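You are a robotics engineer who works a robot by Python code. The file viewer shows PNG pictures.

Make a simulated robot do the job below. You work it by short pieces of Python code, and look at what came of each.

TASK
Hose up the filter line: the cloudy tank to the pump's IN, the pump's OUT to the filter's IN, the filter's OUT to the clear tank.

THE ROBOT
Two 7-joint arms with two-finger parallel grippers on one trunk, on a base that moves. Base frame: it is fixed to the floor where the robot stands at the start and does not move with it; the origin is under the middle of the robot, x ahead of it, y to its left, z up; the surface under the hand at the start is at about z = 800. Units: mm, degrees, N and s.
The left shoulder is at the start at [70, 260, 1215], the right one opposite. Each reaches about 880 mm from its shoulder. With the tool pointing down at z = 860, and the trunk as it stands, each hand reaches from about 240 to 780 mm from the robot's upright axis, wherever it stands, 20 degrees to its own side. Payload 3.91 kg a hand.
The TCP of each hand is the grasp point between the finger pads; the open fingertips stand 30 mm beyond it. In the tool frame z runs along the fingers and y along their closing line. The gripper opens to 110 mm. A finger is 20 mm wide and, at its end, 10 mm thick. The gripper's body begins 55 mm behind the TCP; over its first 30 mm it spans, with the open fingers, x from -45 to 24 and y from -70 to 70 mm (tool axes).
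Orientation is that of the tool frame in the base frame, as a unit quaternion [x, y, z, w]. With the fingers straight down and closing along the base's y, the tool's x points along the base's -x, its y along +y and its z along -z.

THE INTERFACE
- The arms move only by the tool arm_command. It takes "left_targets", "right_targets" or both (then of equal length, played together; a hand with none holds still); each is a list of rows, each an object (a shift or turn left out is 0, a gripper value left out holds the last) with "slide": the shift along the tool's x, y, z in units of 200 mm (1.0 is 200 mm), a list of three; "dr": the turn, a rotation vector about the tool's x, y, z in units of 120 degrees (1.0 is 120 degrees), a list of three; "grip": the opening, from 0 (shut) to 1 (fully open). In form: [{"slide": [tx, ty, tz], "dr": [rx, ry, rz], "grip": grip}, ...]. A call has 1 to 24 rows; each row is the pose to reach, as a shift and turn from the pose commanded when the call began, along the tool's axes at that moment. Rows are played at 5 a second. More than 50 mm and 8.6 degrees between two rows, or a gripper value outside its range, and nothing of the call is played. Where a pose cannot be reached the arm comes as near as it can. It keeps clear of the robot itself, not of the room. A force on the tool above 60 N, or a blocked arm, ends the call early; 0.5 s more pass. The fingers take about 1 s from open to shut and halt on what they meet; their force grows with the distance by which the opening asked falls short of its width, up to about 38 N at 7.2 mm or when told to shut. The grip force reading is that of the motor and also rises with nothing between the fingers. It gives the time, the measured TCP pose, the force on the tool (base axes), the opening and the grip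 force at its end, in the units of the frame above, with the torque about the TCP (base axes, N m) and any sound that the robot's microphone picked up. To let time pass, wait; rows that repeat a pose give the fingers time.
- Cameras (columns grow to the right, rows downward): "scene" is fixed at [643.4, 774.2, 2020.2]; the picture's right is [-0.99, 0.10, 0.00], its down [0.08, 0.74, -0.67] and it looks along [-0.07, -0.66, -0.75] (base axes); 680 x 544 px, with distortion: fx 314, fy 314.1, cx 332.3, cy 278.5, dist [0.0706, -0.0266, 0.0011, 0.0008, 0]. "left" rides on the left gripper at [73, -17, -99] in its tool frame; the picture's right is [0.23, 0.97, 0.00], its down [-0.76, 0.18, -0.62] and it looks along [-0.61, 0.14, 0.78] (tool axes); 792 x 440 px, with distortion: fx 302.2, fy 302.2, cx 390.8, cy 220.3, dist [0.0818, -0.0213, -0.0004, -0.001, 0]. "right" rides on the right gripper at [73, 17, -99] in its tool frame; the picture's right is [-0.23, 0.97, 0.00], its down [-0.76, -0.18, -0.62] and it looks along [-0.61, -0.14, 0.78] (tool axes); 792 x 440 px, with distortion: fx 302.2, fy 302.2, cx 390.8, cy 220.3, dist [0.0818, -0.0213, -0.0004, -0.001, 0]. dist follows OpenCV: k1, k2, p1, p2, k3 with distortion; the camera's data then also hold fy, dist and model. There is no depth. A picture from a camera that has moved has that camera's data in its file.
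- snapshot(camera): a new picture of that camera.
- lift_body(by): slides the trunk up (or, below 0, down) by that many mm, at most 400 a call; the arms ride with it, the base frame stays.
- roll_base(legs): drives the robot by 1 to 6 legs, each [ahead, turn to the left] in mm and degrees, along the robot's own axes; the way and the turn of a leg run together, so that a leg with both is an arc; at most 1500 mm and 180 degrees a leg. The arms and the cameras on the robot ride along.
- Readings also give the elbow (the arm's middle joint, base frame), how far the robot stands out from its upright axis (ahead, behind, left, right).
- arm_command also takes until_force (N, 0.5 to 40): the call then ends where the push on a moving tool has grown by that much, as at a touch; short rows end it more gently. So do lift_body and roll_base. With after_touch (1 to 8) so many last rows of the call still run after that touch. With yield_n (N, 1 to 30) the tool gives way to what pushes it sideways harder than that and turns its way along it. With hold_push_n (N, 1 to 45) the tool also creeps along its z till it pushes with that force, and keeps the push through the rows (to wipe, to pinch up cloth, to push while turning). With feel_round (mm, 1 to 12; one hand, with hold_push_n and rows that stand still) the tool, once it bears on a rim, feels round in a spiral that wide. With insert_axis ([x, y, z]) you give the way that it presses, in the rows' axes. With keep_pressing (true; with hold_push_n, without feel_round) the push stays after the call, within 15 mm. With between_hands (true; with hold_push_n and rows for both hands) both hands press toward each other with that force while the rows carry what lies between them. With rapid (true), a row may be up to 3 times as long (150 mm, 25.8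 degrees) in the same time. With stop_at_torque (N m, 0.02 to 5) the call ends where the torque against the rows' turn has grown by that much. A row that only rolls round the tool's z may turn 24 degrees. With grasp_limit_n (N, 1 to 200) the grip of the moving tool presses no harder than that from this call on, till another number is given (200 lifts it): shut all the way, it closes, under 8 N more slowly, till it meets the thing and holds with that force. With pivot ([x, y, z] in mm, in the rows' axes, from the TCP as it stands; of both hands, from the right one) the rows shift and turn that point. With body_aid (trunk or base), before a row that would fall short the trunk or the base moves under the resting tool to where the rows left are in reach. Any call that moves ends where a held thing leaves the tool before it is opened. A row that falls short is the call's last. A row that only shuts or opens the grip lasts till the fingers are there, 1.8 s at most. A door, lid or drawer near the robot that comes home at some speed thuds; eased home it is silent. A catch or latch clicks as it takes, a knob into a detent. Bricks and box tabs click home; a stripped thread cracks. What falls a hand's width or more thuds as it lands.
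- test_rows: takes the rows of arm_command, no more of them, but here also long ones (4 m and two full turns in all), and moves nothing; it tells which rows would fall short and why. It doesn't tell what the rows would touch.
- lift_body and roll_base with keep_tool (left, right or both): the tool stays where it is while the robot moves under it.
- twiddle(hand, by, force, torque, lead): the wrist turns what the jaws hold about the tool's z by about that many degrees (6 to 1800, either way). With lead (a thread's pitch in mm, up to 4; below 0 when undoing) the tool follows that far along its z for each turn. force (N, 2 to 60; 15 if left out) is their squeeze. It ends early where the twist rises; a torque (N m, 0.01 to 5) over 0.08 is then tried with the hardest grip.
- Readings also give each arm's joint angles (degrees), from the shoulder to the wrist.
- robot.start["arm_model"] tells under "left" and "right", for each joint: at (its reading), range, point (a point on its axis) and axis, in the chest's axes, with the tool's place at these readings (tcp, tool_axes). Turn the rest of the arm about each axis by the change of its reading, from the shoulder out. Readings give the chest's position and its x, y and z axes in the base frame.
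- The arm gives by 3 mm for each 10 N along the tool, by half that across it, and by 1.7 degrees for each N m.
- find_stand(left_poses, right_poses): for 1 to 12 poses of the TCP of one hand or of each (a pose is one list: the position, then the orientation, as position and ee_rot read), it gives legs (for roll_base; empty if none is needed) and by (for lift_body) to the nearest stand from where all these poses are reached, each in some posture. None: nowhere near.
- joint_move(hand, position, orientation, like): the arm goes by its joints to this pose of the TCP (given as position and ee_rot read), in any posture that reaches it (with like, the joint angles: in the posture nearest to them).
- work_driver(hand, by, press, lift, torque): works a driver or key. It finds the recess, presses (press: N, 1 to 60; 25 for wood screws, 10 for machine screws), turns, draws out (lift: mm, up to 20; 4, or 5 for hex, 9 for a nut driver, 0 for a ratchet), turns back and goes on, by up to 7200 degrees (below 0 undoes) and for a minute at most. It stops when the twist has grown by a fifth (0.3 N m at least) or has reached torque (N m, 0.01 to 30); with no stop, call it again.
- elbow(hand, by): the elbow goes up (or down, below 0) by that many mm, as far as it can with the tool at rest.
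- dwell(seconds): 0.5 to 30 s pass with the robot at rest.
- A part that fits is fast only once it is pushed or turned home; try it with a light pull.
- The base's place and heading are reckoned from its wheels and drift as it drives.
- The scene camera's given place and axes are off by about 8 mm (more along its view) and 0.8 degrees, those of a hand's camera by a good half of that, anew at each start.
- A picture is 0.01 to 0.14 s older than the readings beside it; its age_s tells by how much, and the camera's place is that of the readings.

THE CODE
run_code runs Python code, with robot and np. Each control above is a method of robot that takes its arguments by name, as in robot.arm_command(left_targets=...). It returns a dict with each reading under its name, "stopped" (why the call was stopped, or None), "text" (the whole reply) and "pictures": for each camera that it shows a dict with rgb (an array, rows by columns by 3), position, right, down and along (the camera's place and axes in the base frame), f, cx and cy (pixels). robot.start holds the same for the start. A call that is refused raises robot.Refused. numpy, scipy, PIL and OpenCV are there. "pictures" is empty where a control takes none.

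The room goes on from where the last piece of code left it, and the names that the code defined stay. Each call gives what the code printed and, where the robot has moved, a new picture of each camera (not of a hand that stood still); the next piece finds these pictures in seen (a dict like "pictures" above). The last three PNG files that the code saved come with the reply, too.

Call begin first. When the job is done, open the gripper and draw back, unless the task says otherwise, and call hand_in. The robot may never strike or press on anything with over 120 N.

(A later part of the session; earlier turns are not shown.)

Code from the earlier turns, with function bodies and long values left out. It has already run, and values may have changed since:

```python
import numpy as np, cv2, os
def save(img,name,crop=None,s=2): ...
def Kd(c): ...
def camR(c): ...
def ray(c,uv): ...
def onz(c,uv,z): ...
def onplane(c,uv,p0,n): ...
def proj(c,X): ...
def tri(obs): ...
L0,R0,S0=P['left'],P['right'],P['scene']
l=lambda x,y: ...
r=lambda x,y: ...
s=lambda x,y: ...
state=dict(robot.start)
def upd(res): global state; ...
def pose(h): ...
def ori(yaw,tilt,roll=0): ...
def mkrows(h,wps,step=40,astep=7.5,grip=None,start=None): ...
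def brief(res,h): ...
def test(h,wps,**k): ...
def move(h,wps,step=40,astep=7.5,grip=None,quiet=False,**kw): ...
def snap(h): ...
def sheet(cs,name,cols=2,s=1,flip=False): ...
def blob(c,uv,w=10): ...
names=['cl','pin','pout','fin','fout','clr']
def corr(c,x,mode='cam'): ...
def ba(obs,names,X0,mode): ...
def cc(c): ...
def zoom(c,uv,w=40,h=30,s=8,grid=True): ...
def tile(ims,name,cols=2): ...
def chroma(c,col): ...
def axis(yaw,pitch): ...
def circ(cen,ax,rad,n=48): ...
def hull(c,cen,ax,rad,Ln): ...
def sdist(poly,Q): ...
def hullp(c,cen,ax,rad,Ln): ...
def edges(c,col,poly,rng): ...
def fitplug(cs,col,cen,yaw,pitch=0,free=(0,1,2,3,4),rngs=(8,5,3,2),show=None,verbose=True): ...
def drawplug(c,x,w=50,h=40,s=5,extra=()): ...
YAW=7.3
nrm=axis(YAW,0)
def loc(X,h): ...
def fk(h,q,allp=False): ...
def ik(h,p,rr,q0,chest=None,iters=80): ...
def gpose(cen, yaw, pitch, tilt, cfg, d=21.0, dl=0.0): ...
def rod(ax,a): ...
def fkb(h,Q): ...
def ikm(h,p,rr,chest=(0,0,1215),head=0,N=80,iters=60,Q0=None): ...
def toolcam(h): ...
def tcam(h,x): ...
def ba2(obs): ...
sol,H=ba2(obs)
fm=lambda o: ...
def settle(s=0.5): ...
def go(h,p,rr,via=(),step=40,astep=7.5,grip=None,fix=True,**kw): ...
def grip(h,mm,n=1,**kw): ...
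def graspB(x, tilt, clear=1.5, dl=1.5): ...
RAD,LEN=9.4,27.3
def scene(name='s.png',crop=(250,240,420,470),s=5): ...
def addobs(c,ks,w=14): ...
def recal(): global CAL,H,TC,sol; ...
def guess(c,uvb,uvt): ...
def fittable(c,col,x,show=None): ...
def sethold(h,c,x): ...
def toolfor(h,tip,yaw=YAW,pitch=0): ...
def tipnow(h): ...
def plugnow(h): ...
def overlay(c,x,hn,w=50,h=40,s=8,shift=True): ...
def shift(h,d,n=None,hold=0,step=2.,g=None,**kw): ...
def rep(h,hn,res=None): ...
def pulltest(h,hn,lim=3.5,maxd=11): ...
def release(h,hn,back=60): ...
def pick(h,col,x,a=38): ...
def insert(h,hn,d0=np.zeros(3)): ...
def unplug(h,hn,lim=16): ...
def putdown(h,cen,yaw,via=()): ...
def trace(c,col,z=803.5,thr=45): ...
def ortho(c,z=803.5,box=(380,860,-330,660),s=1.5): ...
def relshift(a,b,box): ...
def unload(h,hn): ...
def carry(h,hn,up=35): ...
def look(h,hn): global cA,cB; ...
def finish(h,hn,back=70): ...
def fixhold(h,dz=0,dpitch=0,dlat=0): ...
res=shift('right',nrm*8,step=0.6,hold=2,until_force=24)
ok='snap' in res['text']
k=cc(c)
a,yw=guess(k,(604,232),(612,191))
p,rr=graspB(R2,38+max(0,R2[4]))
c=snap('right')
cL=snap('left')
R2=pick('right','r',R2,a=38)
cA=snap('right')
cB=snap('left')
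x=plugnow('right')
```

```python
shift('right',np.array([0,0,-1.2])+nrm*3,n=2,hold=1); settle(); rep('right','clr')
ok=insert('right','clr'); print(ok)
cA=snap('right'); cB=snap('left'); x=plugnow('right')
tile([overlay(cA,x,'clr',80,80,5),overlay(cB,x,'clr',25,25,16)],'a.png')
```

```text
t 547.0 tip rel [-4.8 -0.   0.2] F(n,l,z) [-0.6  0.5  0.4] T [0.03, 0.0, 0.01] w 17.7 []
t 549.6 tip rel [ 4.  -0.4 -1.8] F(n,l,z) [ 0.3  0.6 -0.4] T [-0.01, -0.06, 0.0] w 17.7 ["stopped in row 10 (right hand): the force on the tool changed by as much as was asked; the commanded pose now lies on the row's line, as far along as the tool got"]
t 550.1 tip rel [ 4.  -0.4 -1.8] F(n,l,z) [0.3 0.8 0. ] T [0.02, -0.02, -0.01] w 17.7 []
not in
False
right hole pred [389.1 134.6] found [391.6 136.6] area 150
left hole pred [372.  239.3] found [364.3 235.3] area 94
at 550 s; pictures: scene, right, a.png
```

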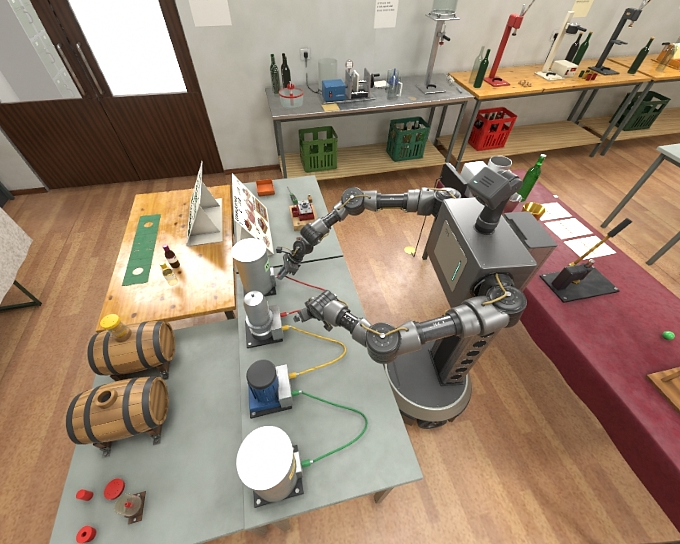

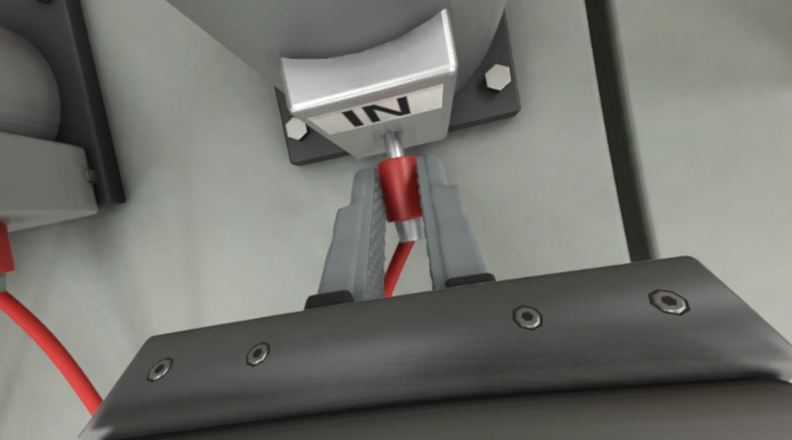

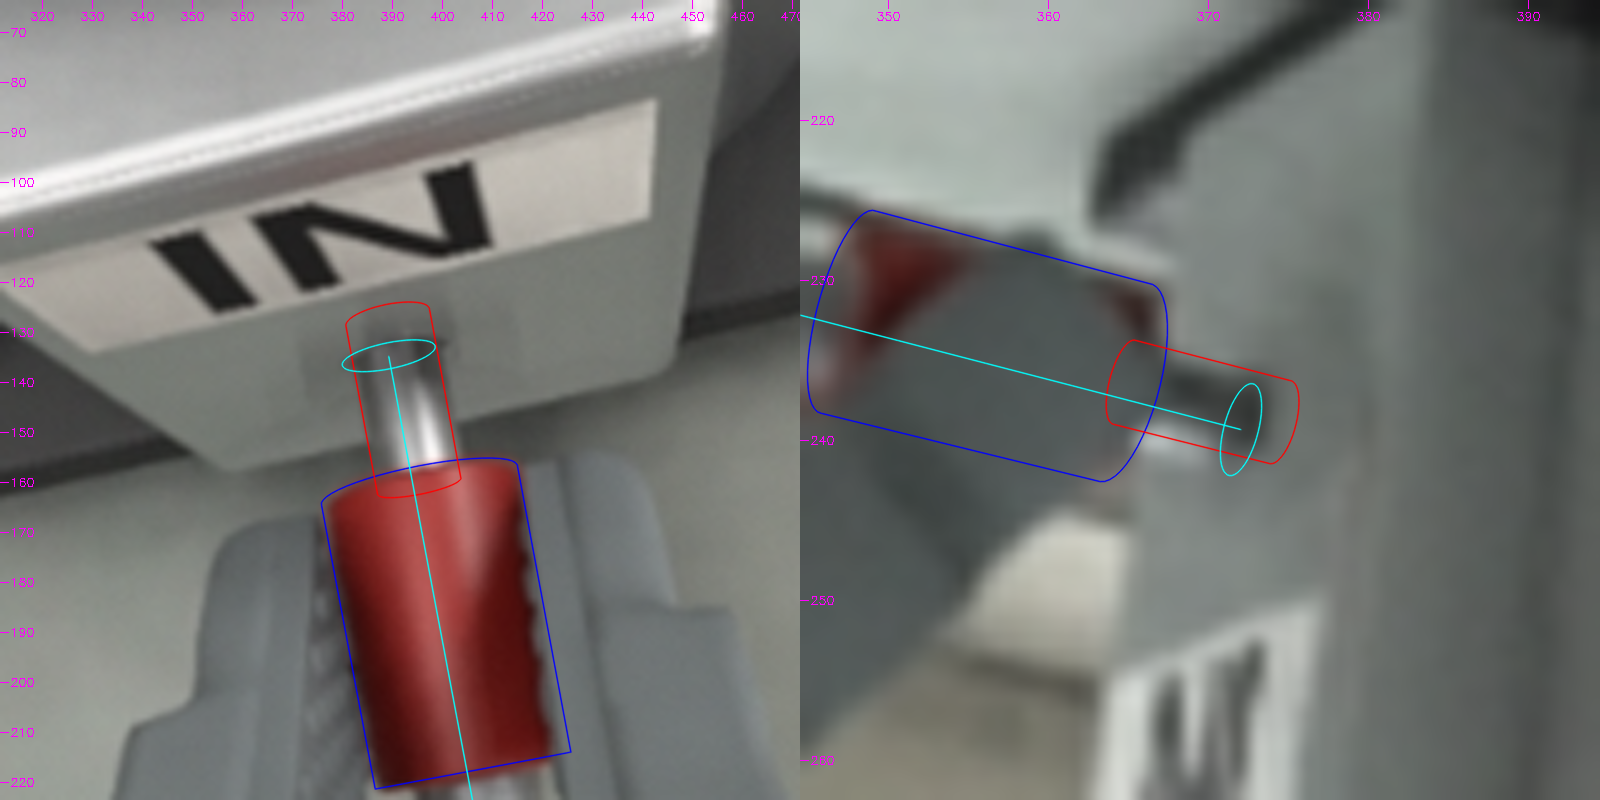

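```python
res=shift('right',nrm*18,step=0.75,until_force=24); rep('right','clr',res); ok='snap' in res['text']
settle(); rep('right','clr')
cA=snap('right'); cB=snap('left'); x=plugnow('right')
tile([overlay(cA,x,'clr',80,80,5),overlay(cB,x,'clr',25,25,16)],'a.png')
```

```text
t 555.1 tip rel [15.8 -0.9 -1.3] F(n,l,z) [-10.7  -0.8   1.6] T [-0.04, 0.19, -0.04] w 17.7 ['heard: snap']
t 555.6 tip rel [15.7 -1.  -1.4] F(n,l,z) [-10.7  -0.    0.3] T [-0.05, 0.19, -0.04] w 17.7 []
right hole pred [394.2 160.7] found [392.6 163.9] area 261
left hole pred [373.1 239.3] found [374.3 236.2] area 35
at 556 s; pictures: scene, right, a.png
```

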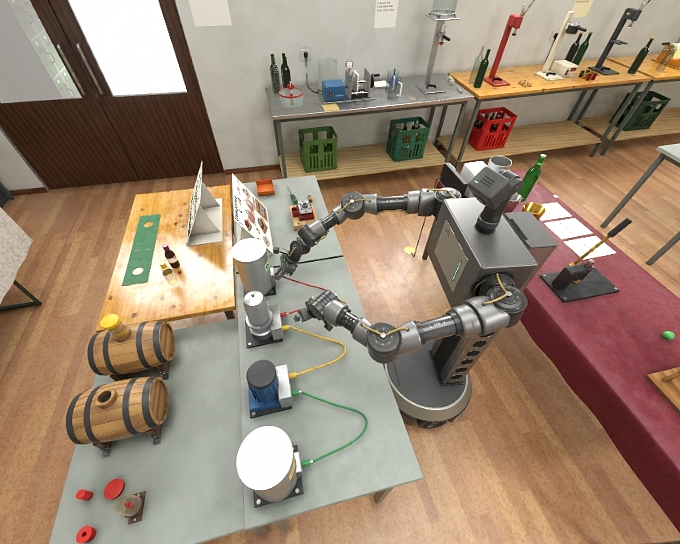

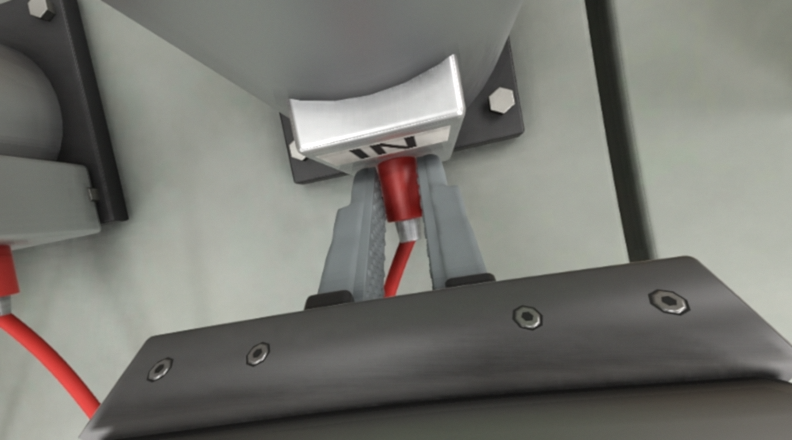

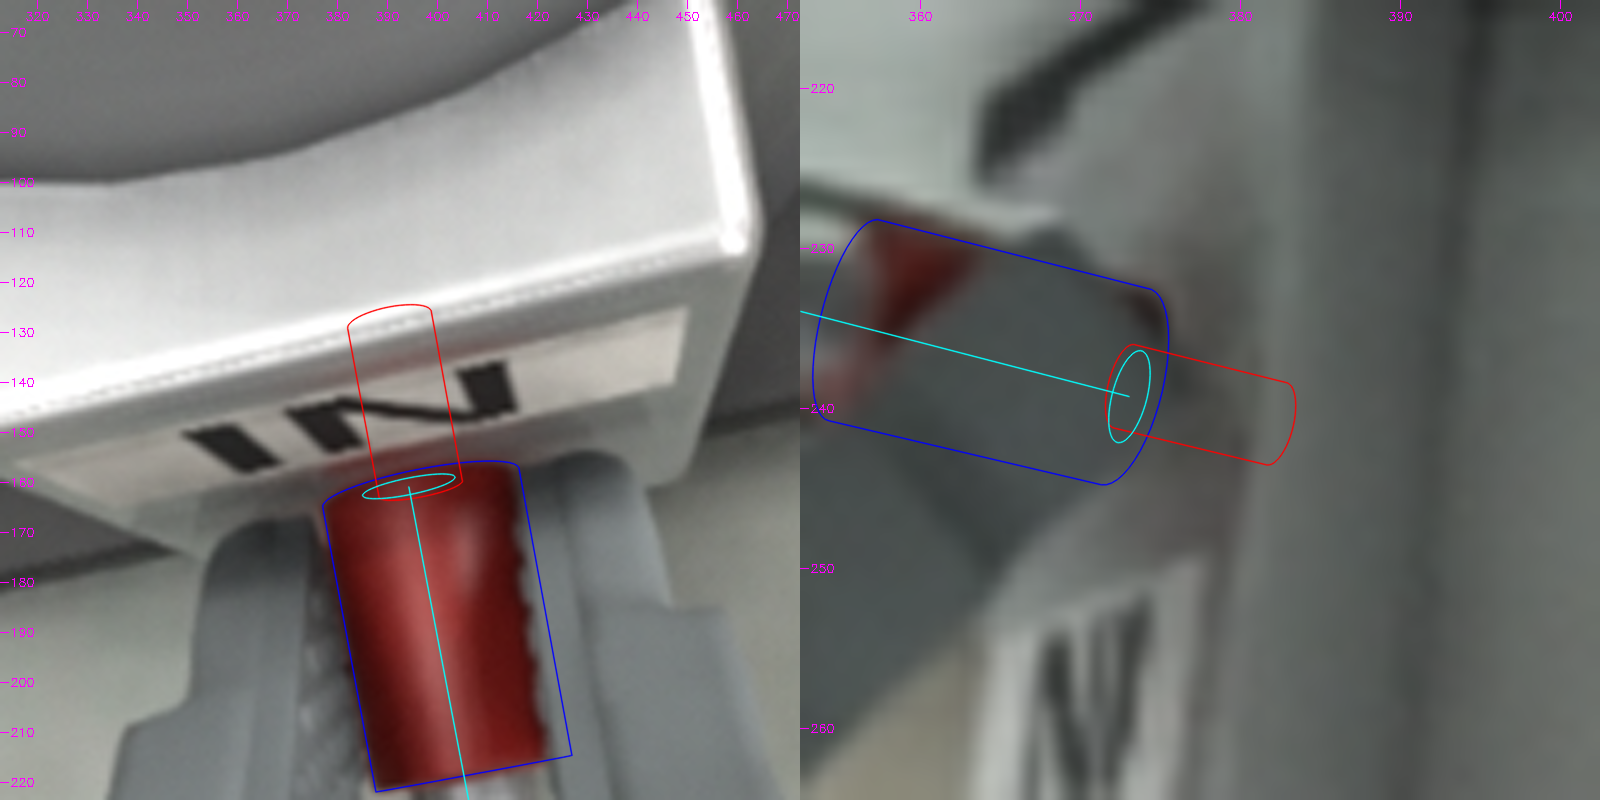

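```python
finish('right','clr',back=75)
chk={}
def inspect(h,hn):
    rr=ori(YAW,38,180); p=H[hn]-nrm*62+[0,0,85]
    go(h,p,rr,step=25,fix=False); c=snap(h); k=cc(c)
    col={'cl':'g','pin':'g','pout':'y','fin':'y','fout':'r','clr':'r'}[hn]
    hp=H[hn]
    a,_=zoom(c,proj(k,hp-nrm*8),55,50,5); cv2.putText(a,hn,(230,490),0,0.9,(255,255,255),2); chk[hn]=a
go('left',np.array([610,190,970.]),ori(60,0,180),grip=40/110,fix=False)
inspect('right','clr'); inspect('right','fout')
go('right',np.array([560,-260,1030.]),ori(0,20,180),grip=1.0,fix=False)
go('left',np.array([640,160,950.]),ori(YAW,30,180),fix=False)
for hn in ('fin','pout','pin','cl'): inspect('left',hn)
tile([chk[n] for n in names],'a.png',3)
```

```text
t 556.5 tip rel [15.8 -0.9 -1.3] F(n,l,z) [-4.9 -1.5  0.7] T [-0.07, 0.08, -0.05] w 17.7 []
t 557.4 tip rel [15.8 -1.  -1.3] F(n,l,z) [-3.2 -2.6  1.2] T [-0.05, 0.05, -0.09] w 17.7 []
t 558.3 tip rel [15.8 -0.9 -1.4] F(n,l,z) [-0.9 -0.8  1. ] T [-0.04, -0.01, -0.04] w 17.7 []
t 559.2 tip rel [15.8 -0.9 -1.4] F(n,l,z) [-0.3 -0.9  0.3] T [0.02, -0.01, 0.01] w 17.7 []
t 560.1 tip rel [15.8 -0.9 -1.2] F(n,l,z) [ 2.1 -0.8  0.6] T [-0.03, -0.06, -0.01] w 17.7 []
t 561.0 tip rel [15.8 -0.9 -1.3] F(n,l,z) [ 4.4 -0.1 -0.3] T [-0.02, -0.1, -0.01] w 17.7 []
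depth change 0.0 label shift [-0.49, -0.82]
t 563.8 tip rel [15.9 -0.9 -1.3] F(n,l,z) [-11.4  -1.3   0. ] T [-0.07, 0.1, -0.02] w 17.7 []
t 564.7 tip rel [15.8 -0.9 -1.3] F(n,l,z) [-5.8 -3.   0.6] T [-0.05, 0.02, -0.07] w 17.7 []
t 565.6 tip rel [15.8 -1.  -1.4] F(n,l,z) [-1.4 -1.8  0.4] T [-0.04, -0.01, -0.06] w 17.7 []
t 566.3 tip rel [15.9 -0.9 -1.2] F(n,l,z) [ 1.8 -3.1  0.2] T [-0.08, -0.03, -0.05] w 17.7 []
right t 567.1 pos [793.0, -272.5, 872.6] F [0.7, -0.7, -0.7] T [0.01, 0.0, 0.0] w 32.5 gf 0.1 stop None
    ["right joints allow a turn about the tool's z of: [360.0, -130.0]"]
right t 570.0 at [ 750.8 -278.8  934.7] err [-1.3 -0.7 -1.8] 0.11 F [0.2, 0.6, -0.4] w 32.5 q [94, 28, -121, 71, -34, -11, -52] elb [416.4, -418.1, 1249.7]
left t 572.8 at [610.3 189.7 971.3] err [ 0.3 -0.3  1.3] 0.1 F [-0.4, -0.1, -0.1] w 39.8 q [101, 17, -115, 76, -71, 16, 29] elb [435.3, 341.0, 1301.2]
right t 574.0 at [ 756.3 -277.9  936.4] err [-0.5  0.2 -0. ] 0.31 F [-0.5, 1.3, -0.4] w 32.5 q [93, 28, -120, 70, -33, -11, -53] elb [414.7, -417.4, 1245.8]
right t 577.0 at [727.2 -51.  938.6] err [-0.1 -0.6  2.5] 0.31 F [0.8, -0.2, 0.1] w 32.5 q [90, 4, -112, 66, -48, -22, -37] elb [448.3, -261.9, 1233.3]
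right t 579.6 at [ 559.8 -259.6 1031.7] err [-0.2  0.4  1.7] 0.22 F [-1.2, 0.5, -0.1] w 109.7 q [109, 37, -111, 112, -70, -8, -17] elb [374.4, -465.1, 1336.6]
left t 582.4 at [640.6 161.4 949.7] err [ 0.6  1.4 -0.3] 0.29 F [-0.2, 0.2, -0.5] w 39.8 q [103, 14, -125, 93, -55, -19, -5] elb [439.0, 327.7, 1305.9]
left t 584.8 at [717.9  18.  936.7] err [-0.6 -1.1  0.7] 0.29 F [1.2, 0.3, -0.7] w 39.8 q [93, -9, -122, 57, -55, -17, -13] elb [439.9, 178.9, 1247.4]
left t 587.7 at [693.4 238.  933.5] err [ 2.6  0.7 -1.7] 0.38 F [0.2, 0.4, -0.3] w 39.8 q [97, 24, -124, 87, -46, -27, -22] elb [426.3, 393.6, 1269.4]
left t 589.3 at [679.2 306.5 937.2] err [-2.4 -0.3  1.5] 0.15 F [0.3, 0.2, 0.3] w 39.8 q [98, 34, -123, 91, -44, -28, -30] elb [393.0, 453.6, 1267.6]
left t 592.3 at [654.7 535.6 934.8] err [ 1.2 -0.4  0.2] 0.15 F [0.6, -1.1, -0.5] w 39.8 q [96, 59, -122, 81, -31, -12, -61] elb [285.7, 570.7, 1246.0]
at 592 s; pictures: scene, right, left, a.png
```

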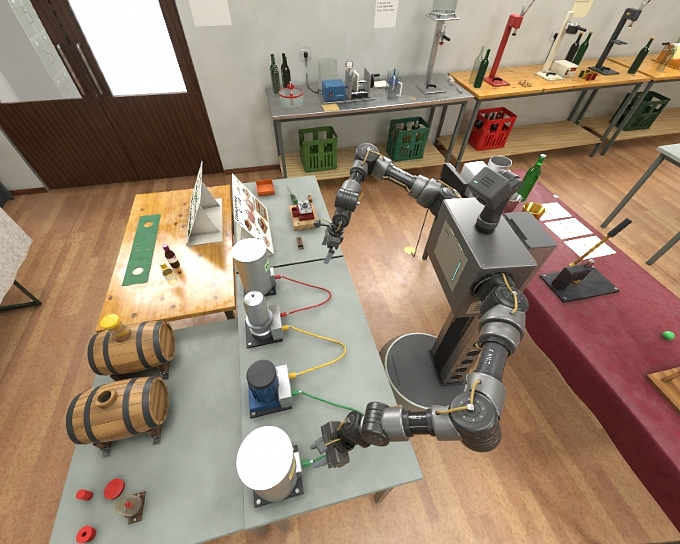

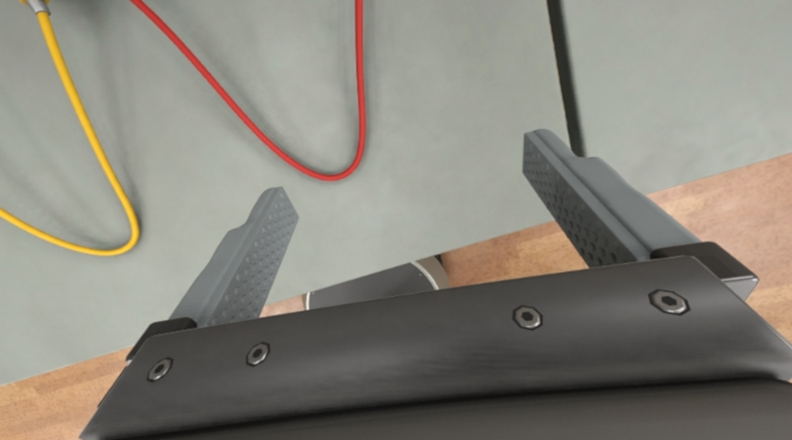

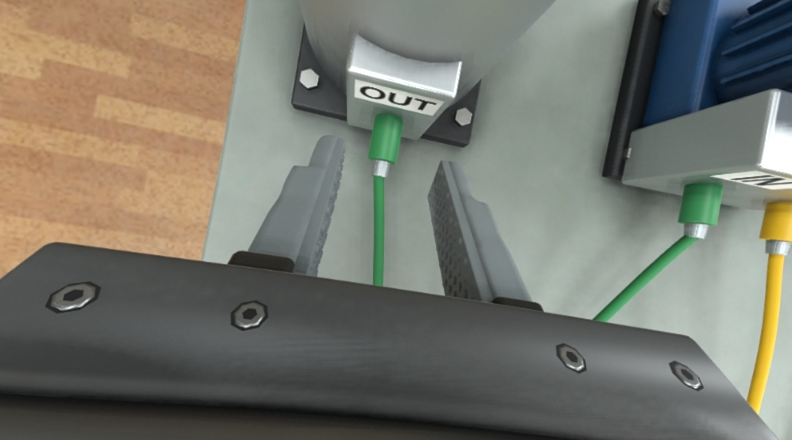

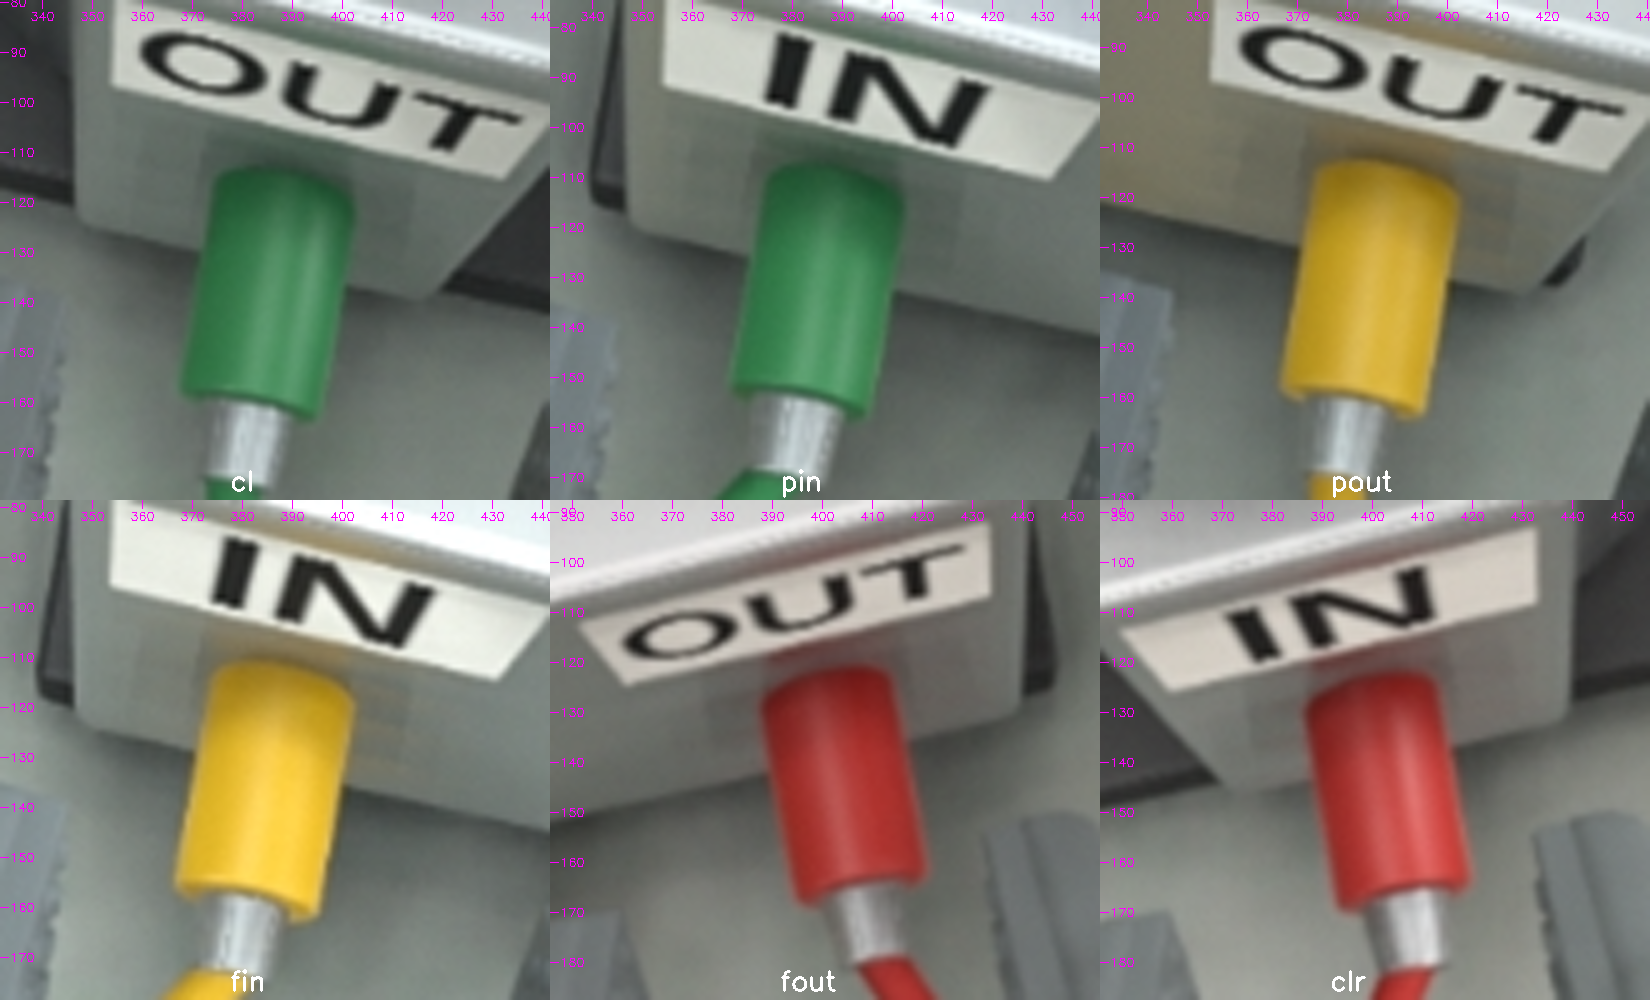

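```python
go('left',np.array([470,420,1130.]),ori(0,25,180),via=[((600,520,990),None)],grip=1.0,fix=False)
go('right',np.array([470,-300,1130.]),ori(0,25,180),grip=1.0,fix=False)
res=settle(3); print([ln for ln in res['text'].split('\n') if 'heard' in ln],state['robot x, y, heading'])
c=snap('scene'); a,b=S0['rgb'],c['rgb']
tile([cv2.resize(np.ascontiguousarray(i[150:544,50:430]),None,fx=2.2,fy=2.2,interpolation=cv2.INTER_CUBIC) for i in (a,b)],'a.png',2)
```

```text
left t 594.9 at [ 470.1  420.  1129.7] err [ 0.1  0.  -0.3] 0.18 F [0.3, -0.3, 0.0] w 109.5 q [136, 66, -120, 127, -77, 0, -31] elb [205.7, 596.9, 1361.0]
right t 597.4 at [ 470.8 -300.2 1129. ] err [ 0.8 -0.2 -1. ] 0.26 F [1.0, 0.0, -0.2] w 109.7 q [131, 47, -115, 135, -73, -1, -5] elb [287.8, -518.4, 1418.1]
[] [-3.4, -1.3, 0.1]
at 600 s; pictures: scene, right, left, a.png
```

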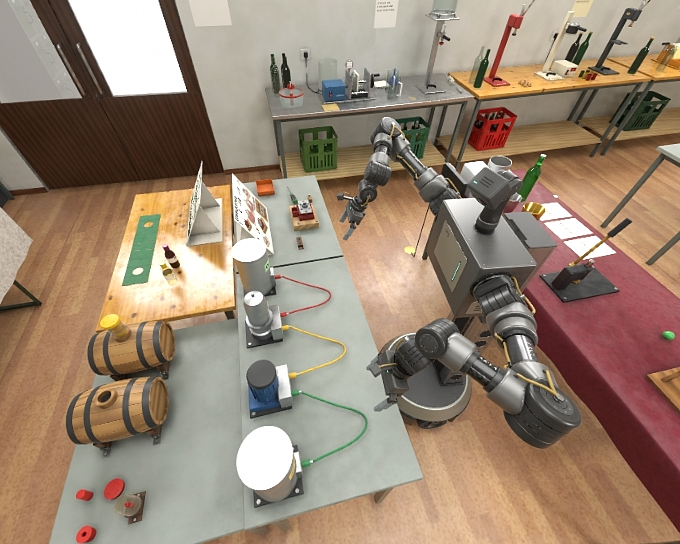

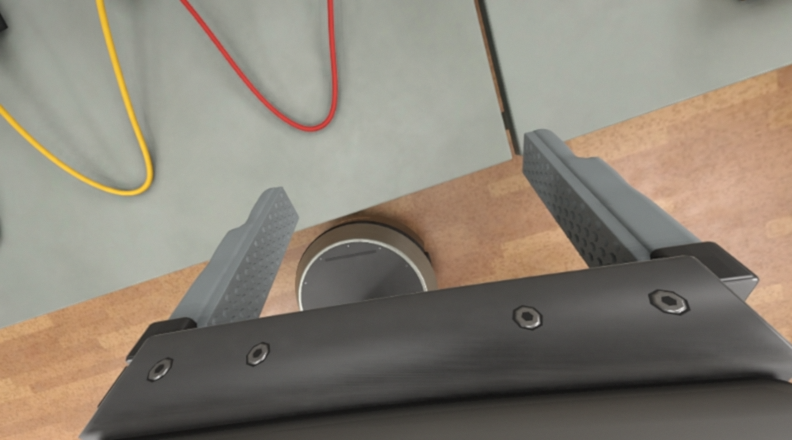

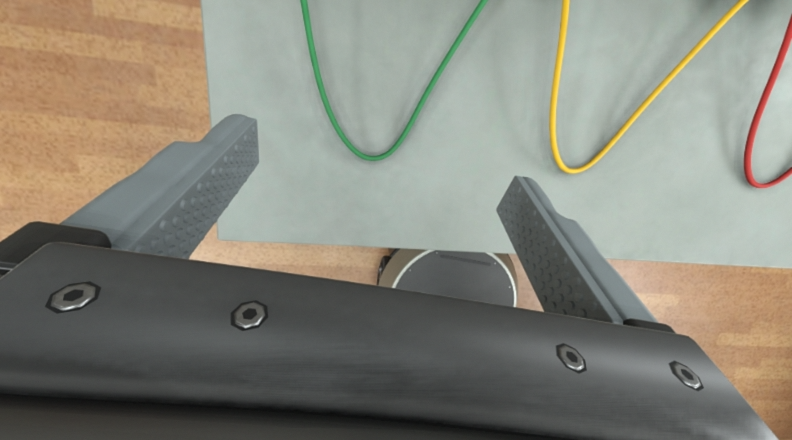

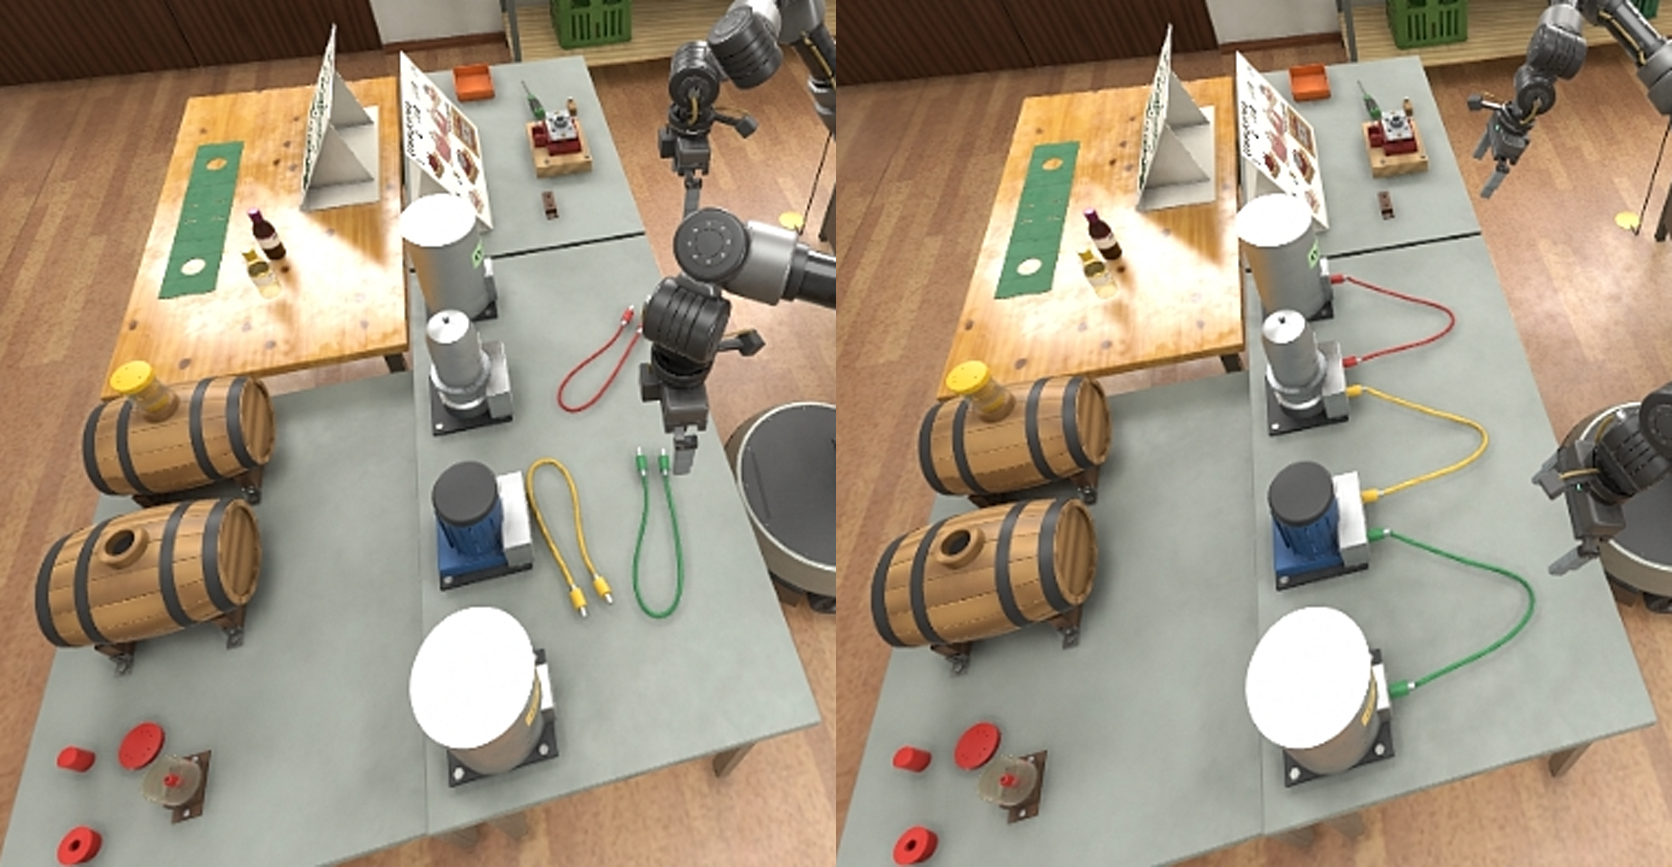

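Request:
hand_in()

```text
Handed in.
```

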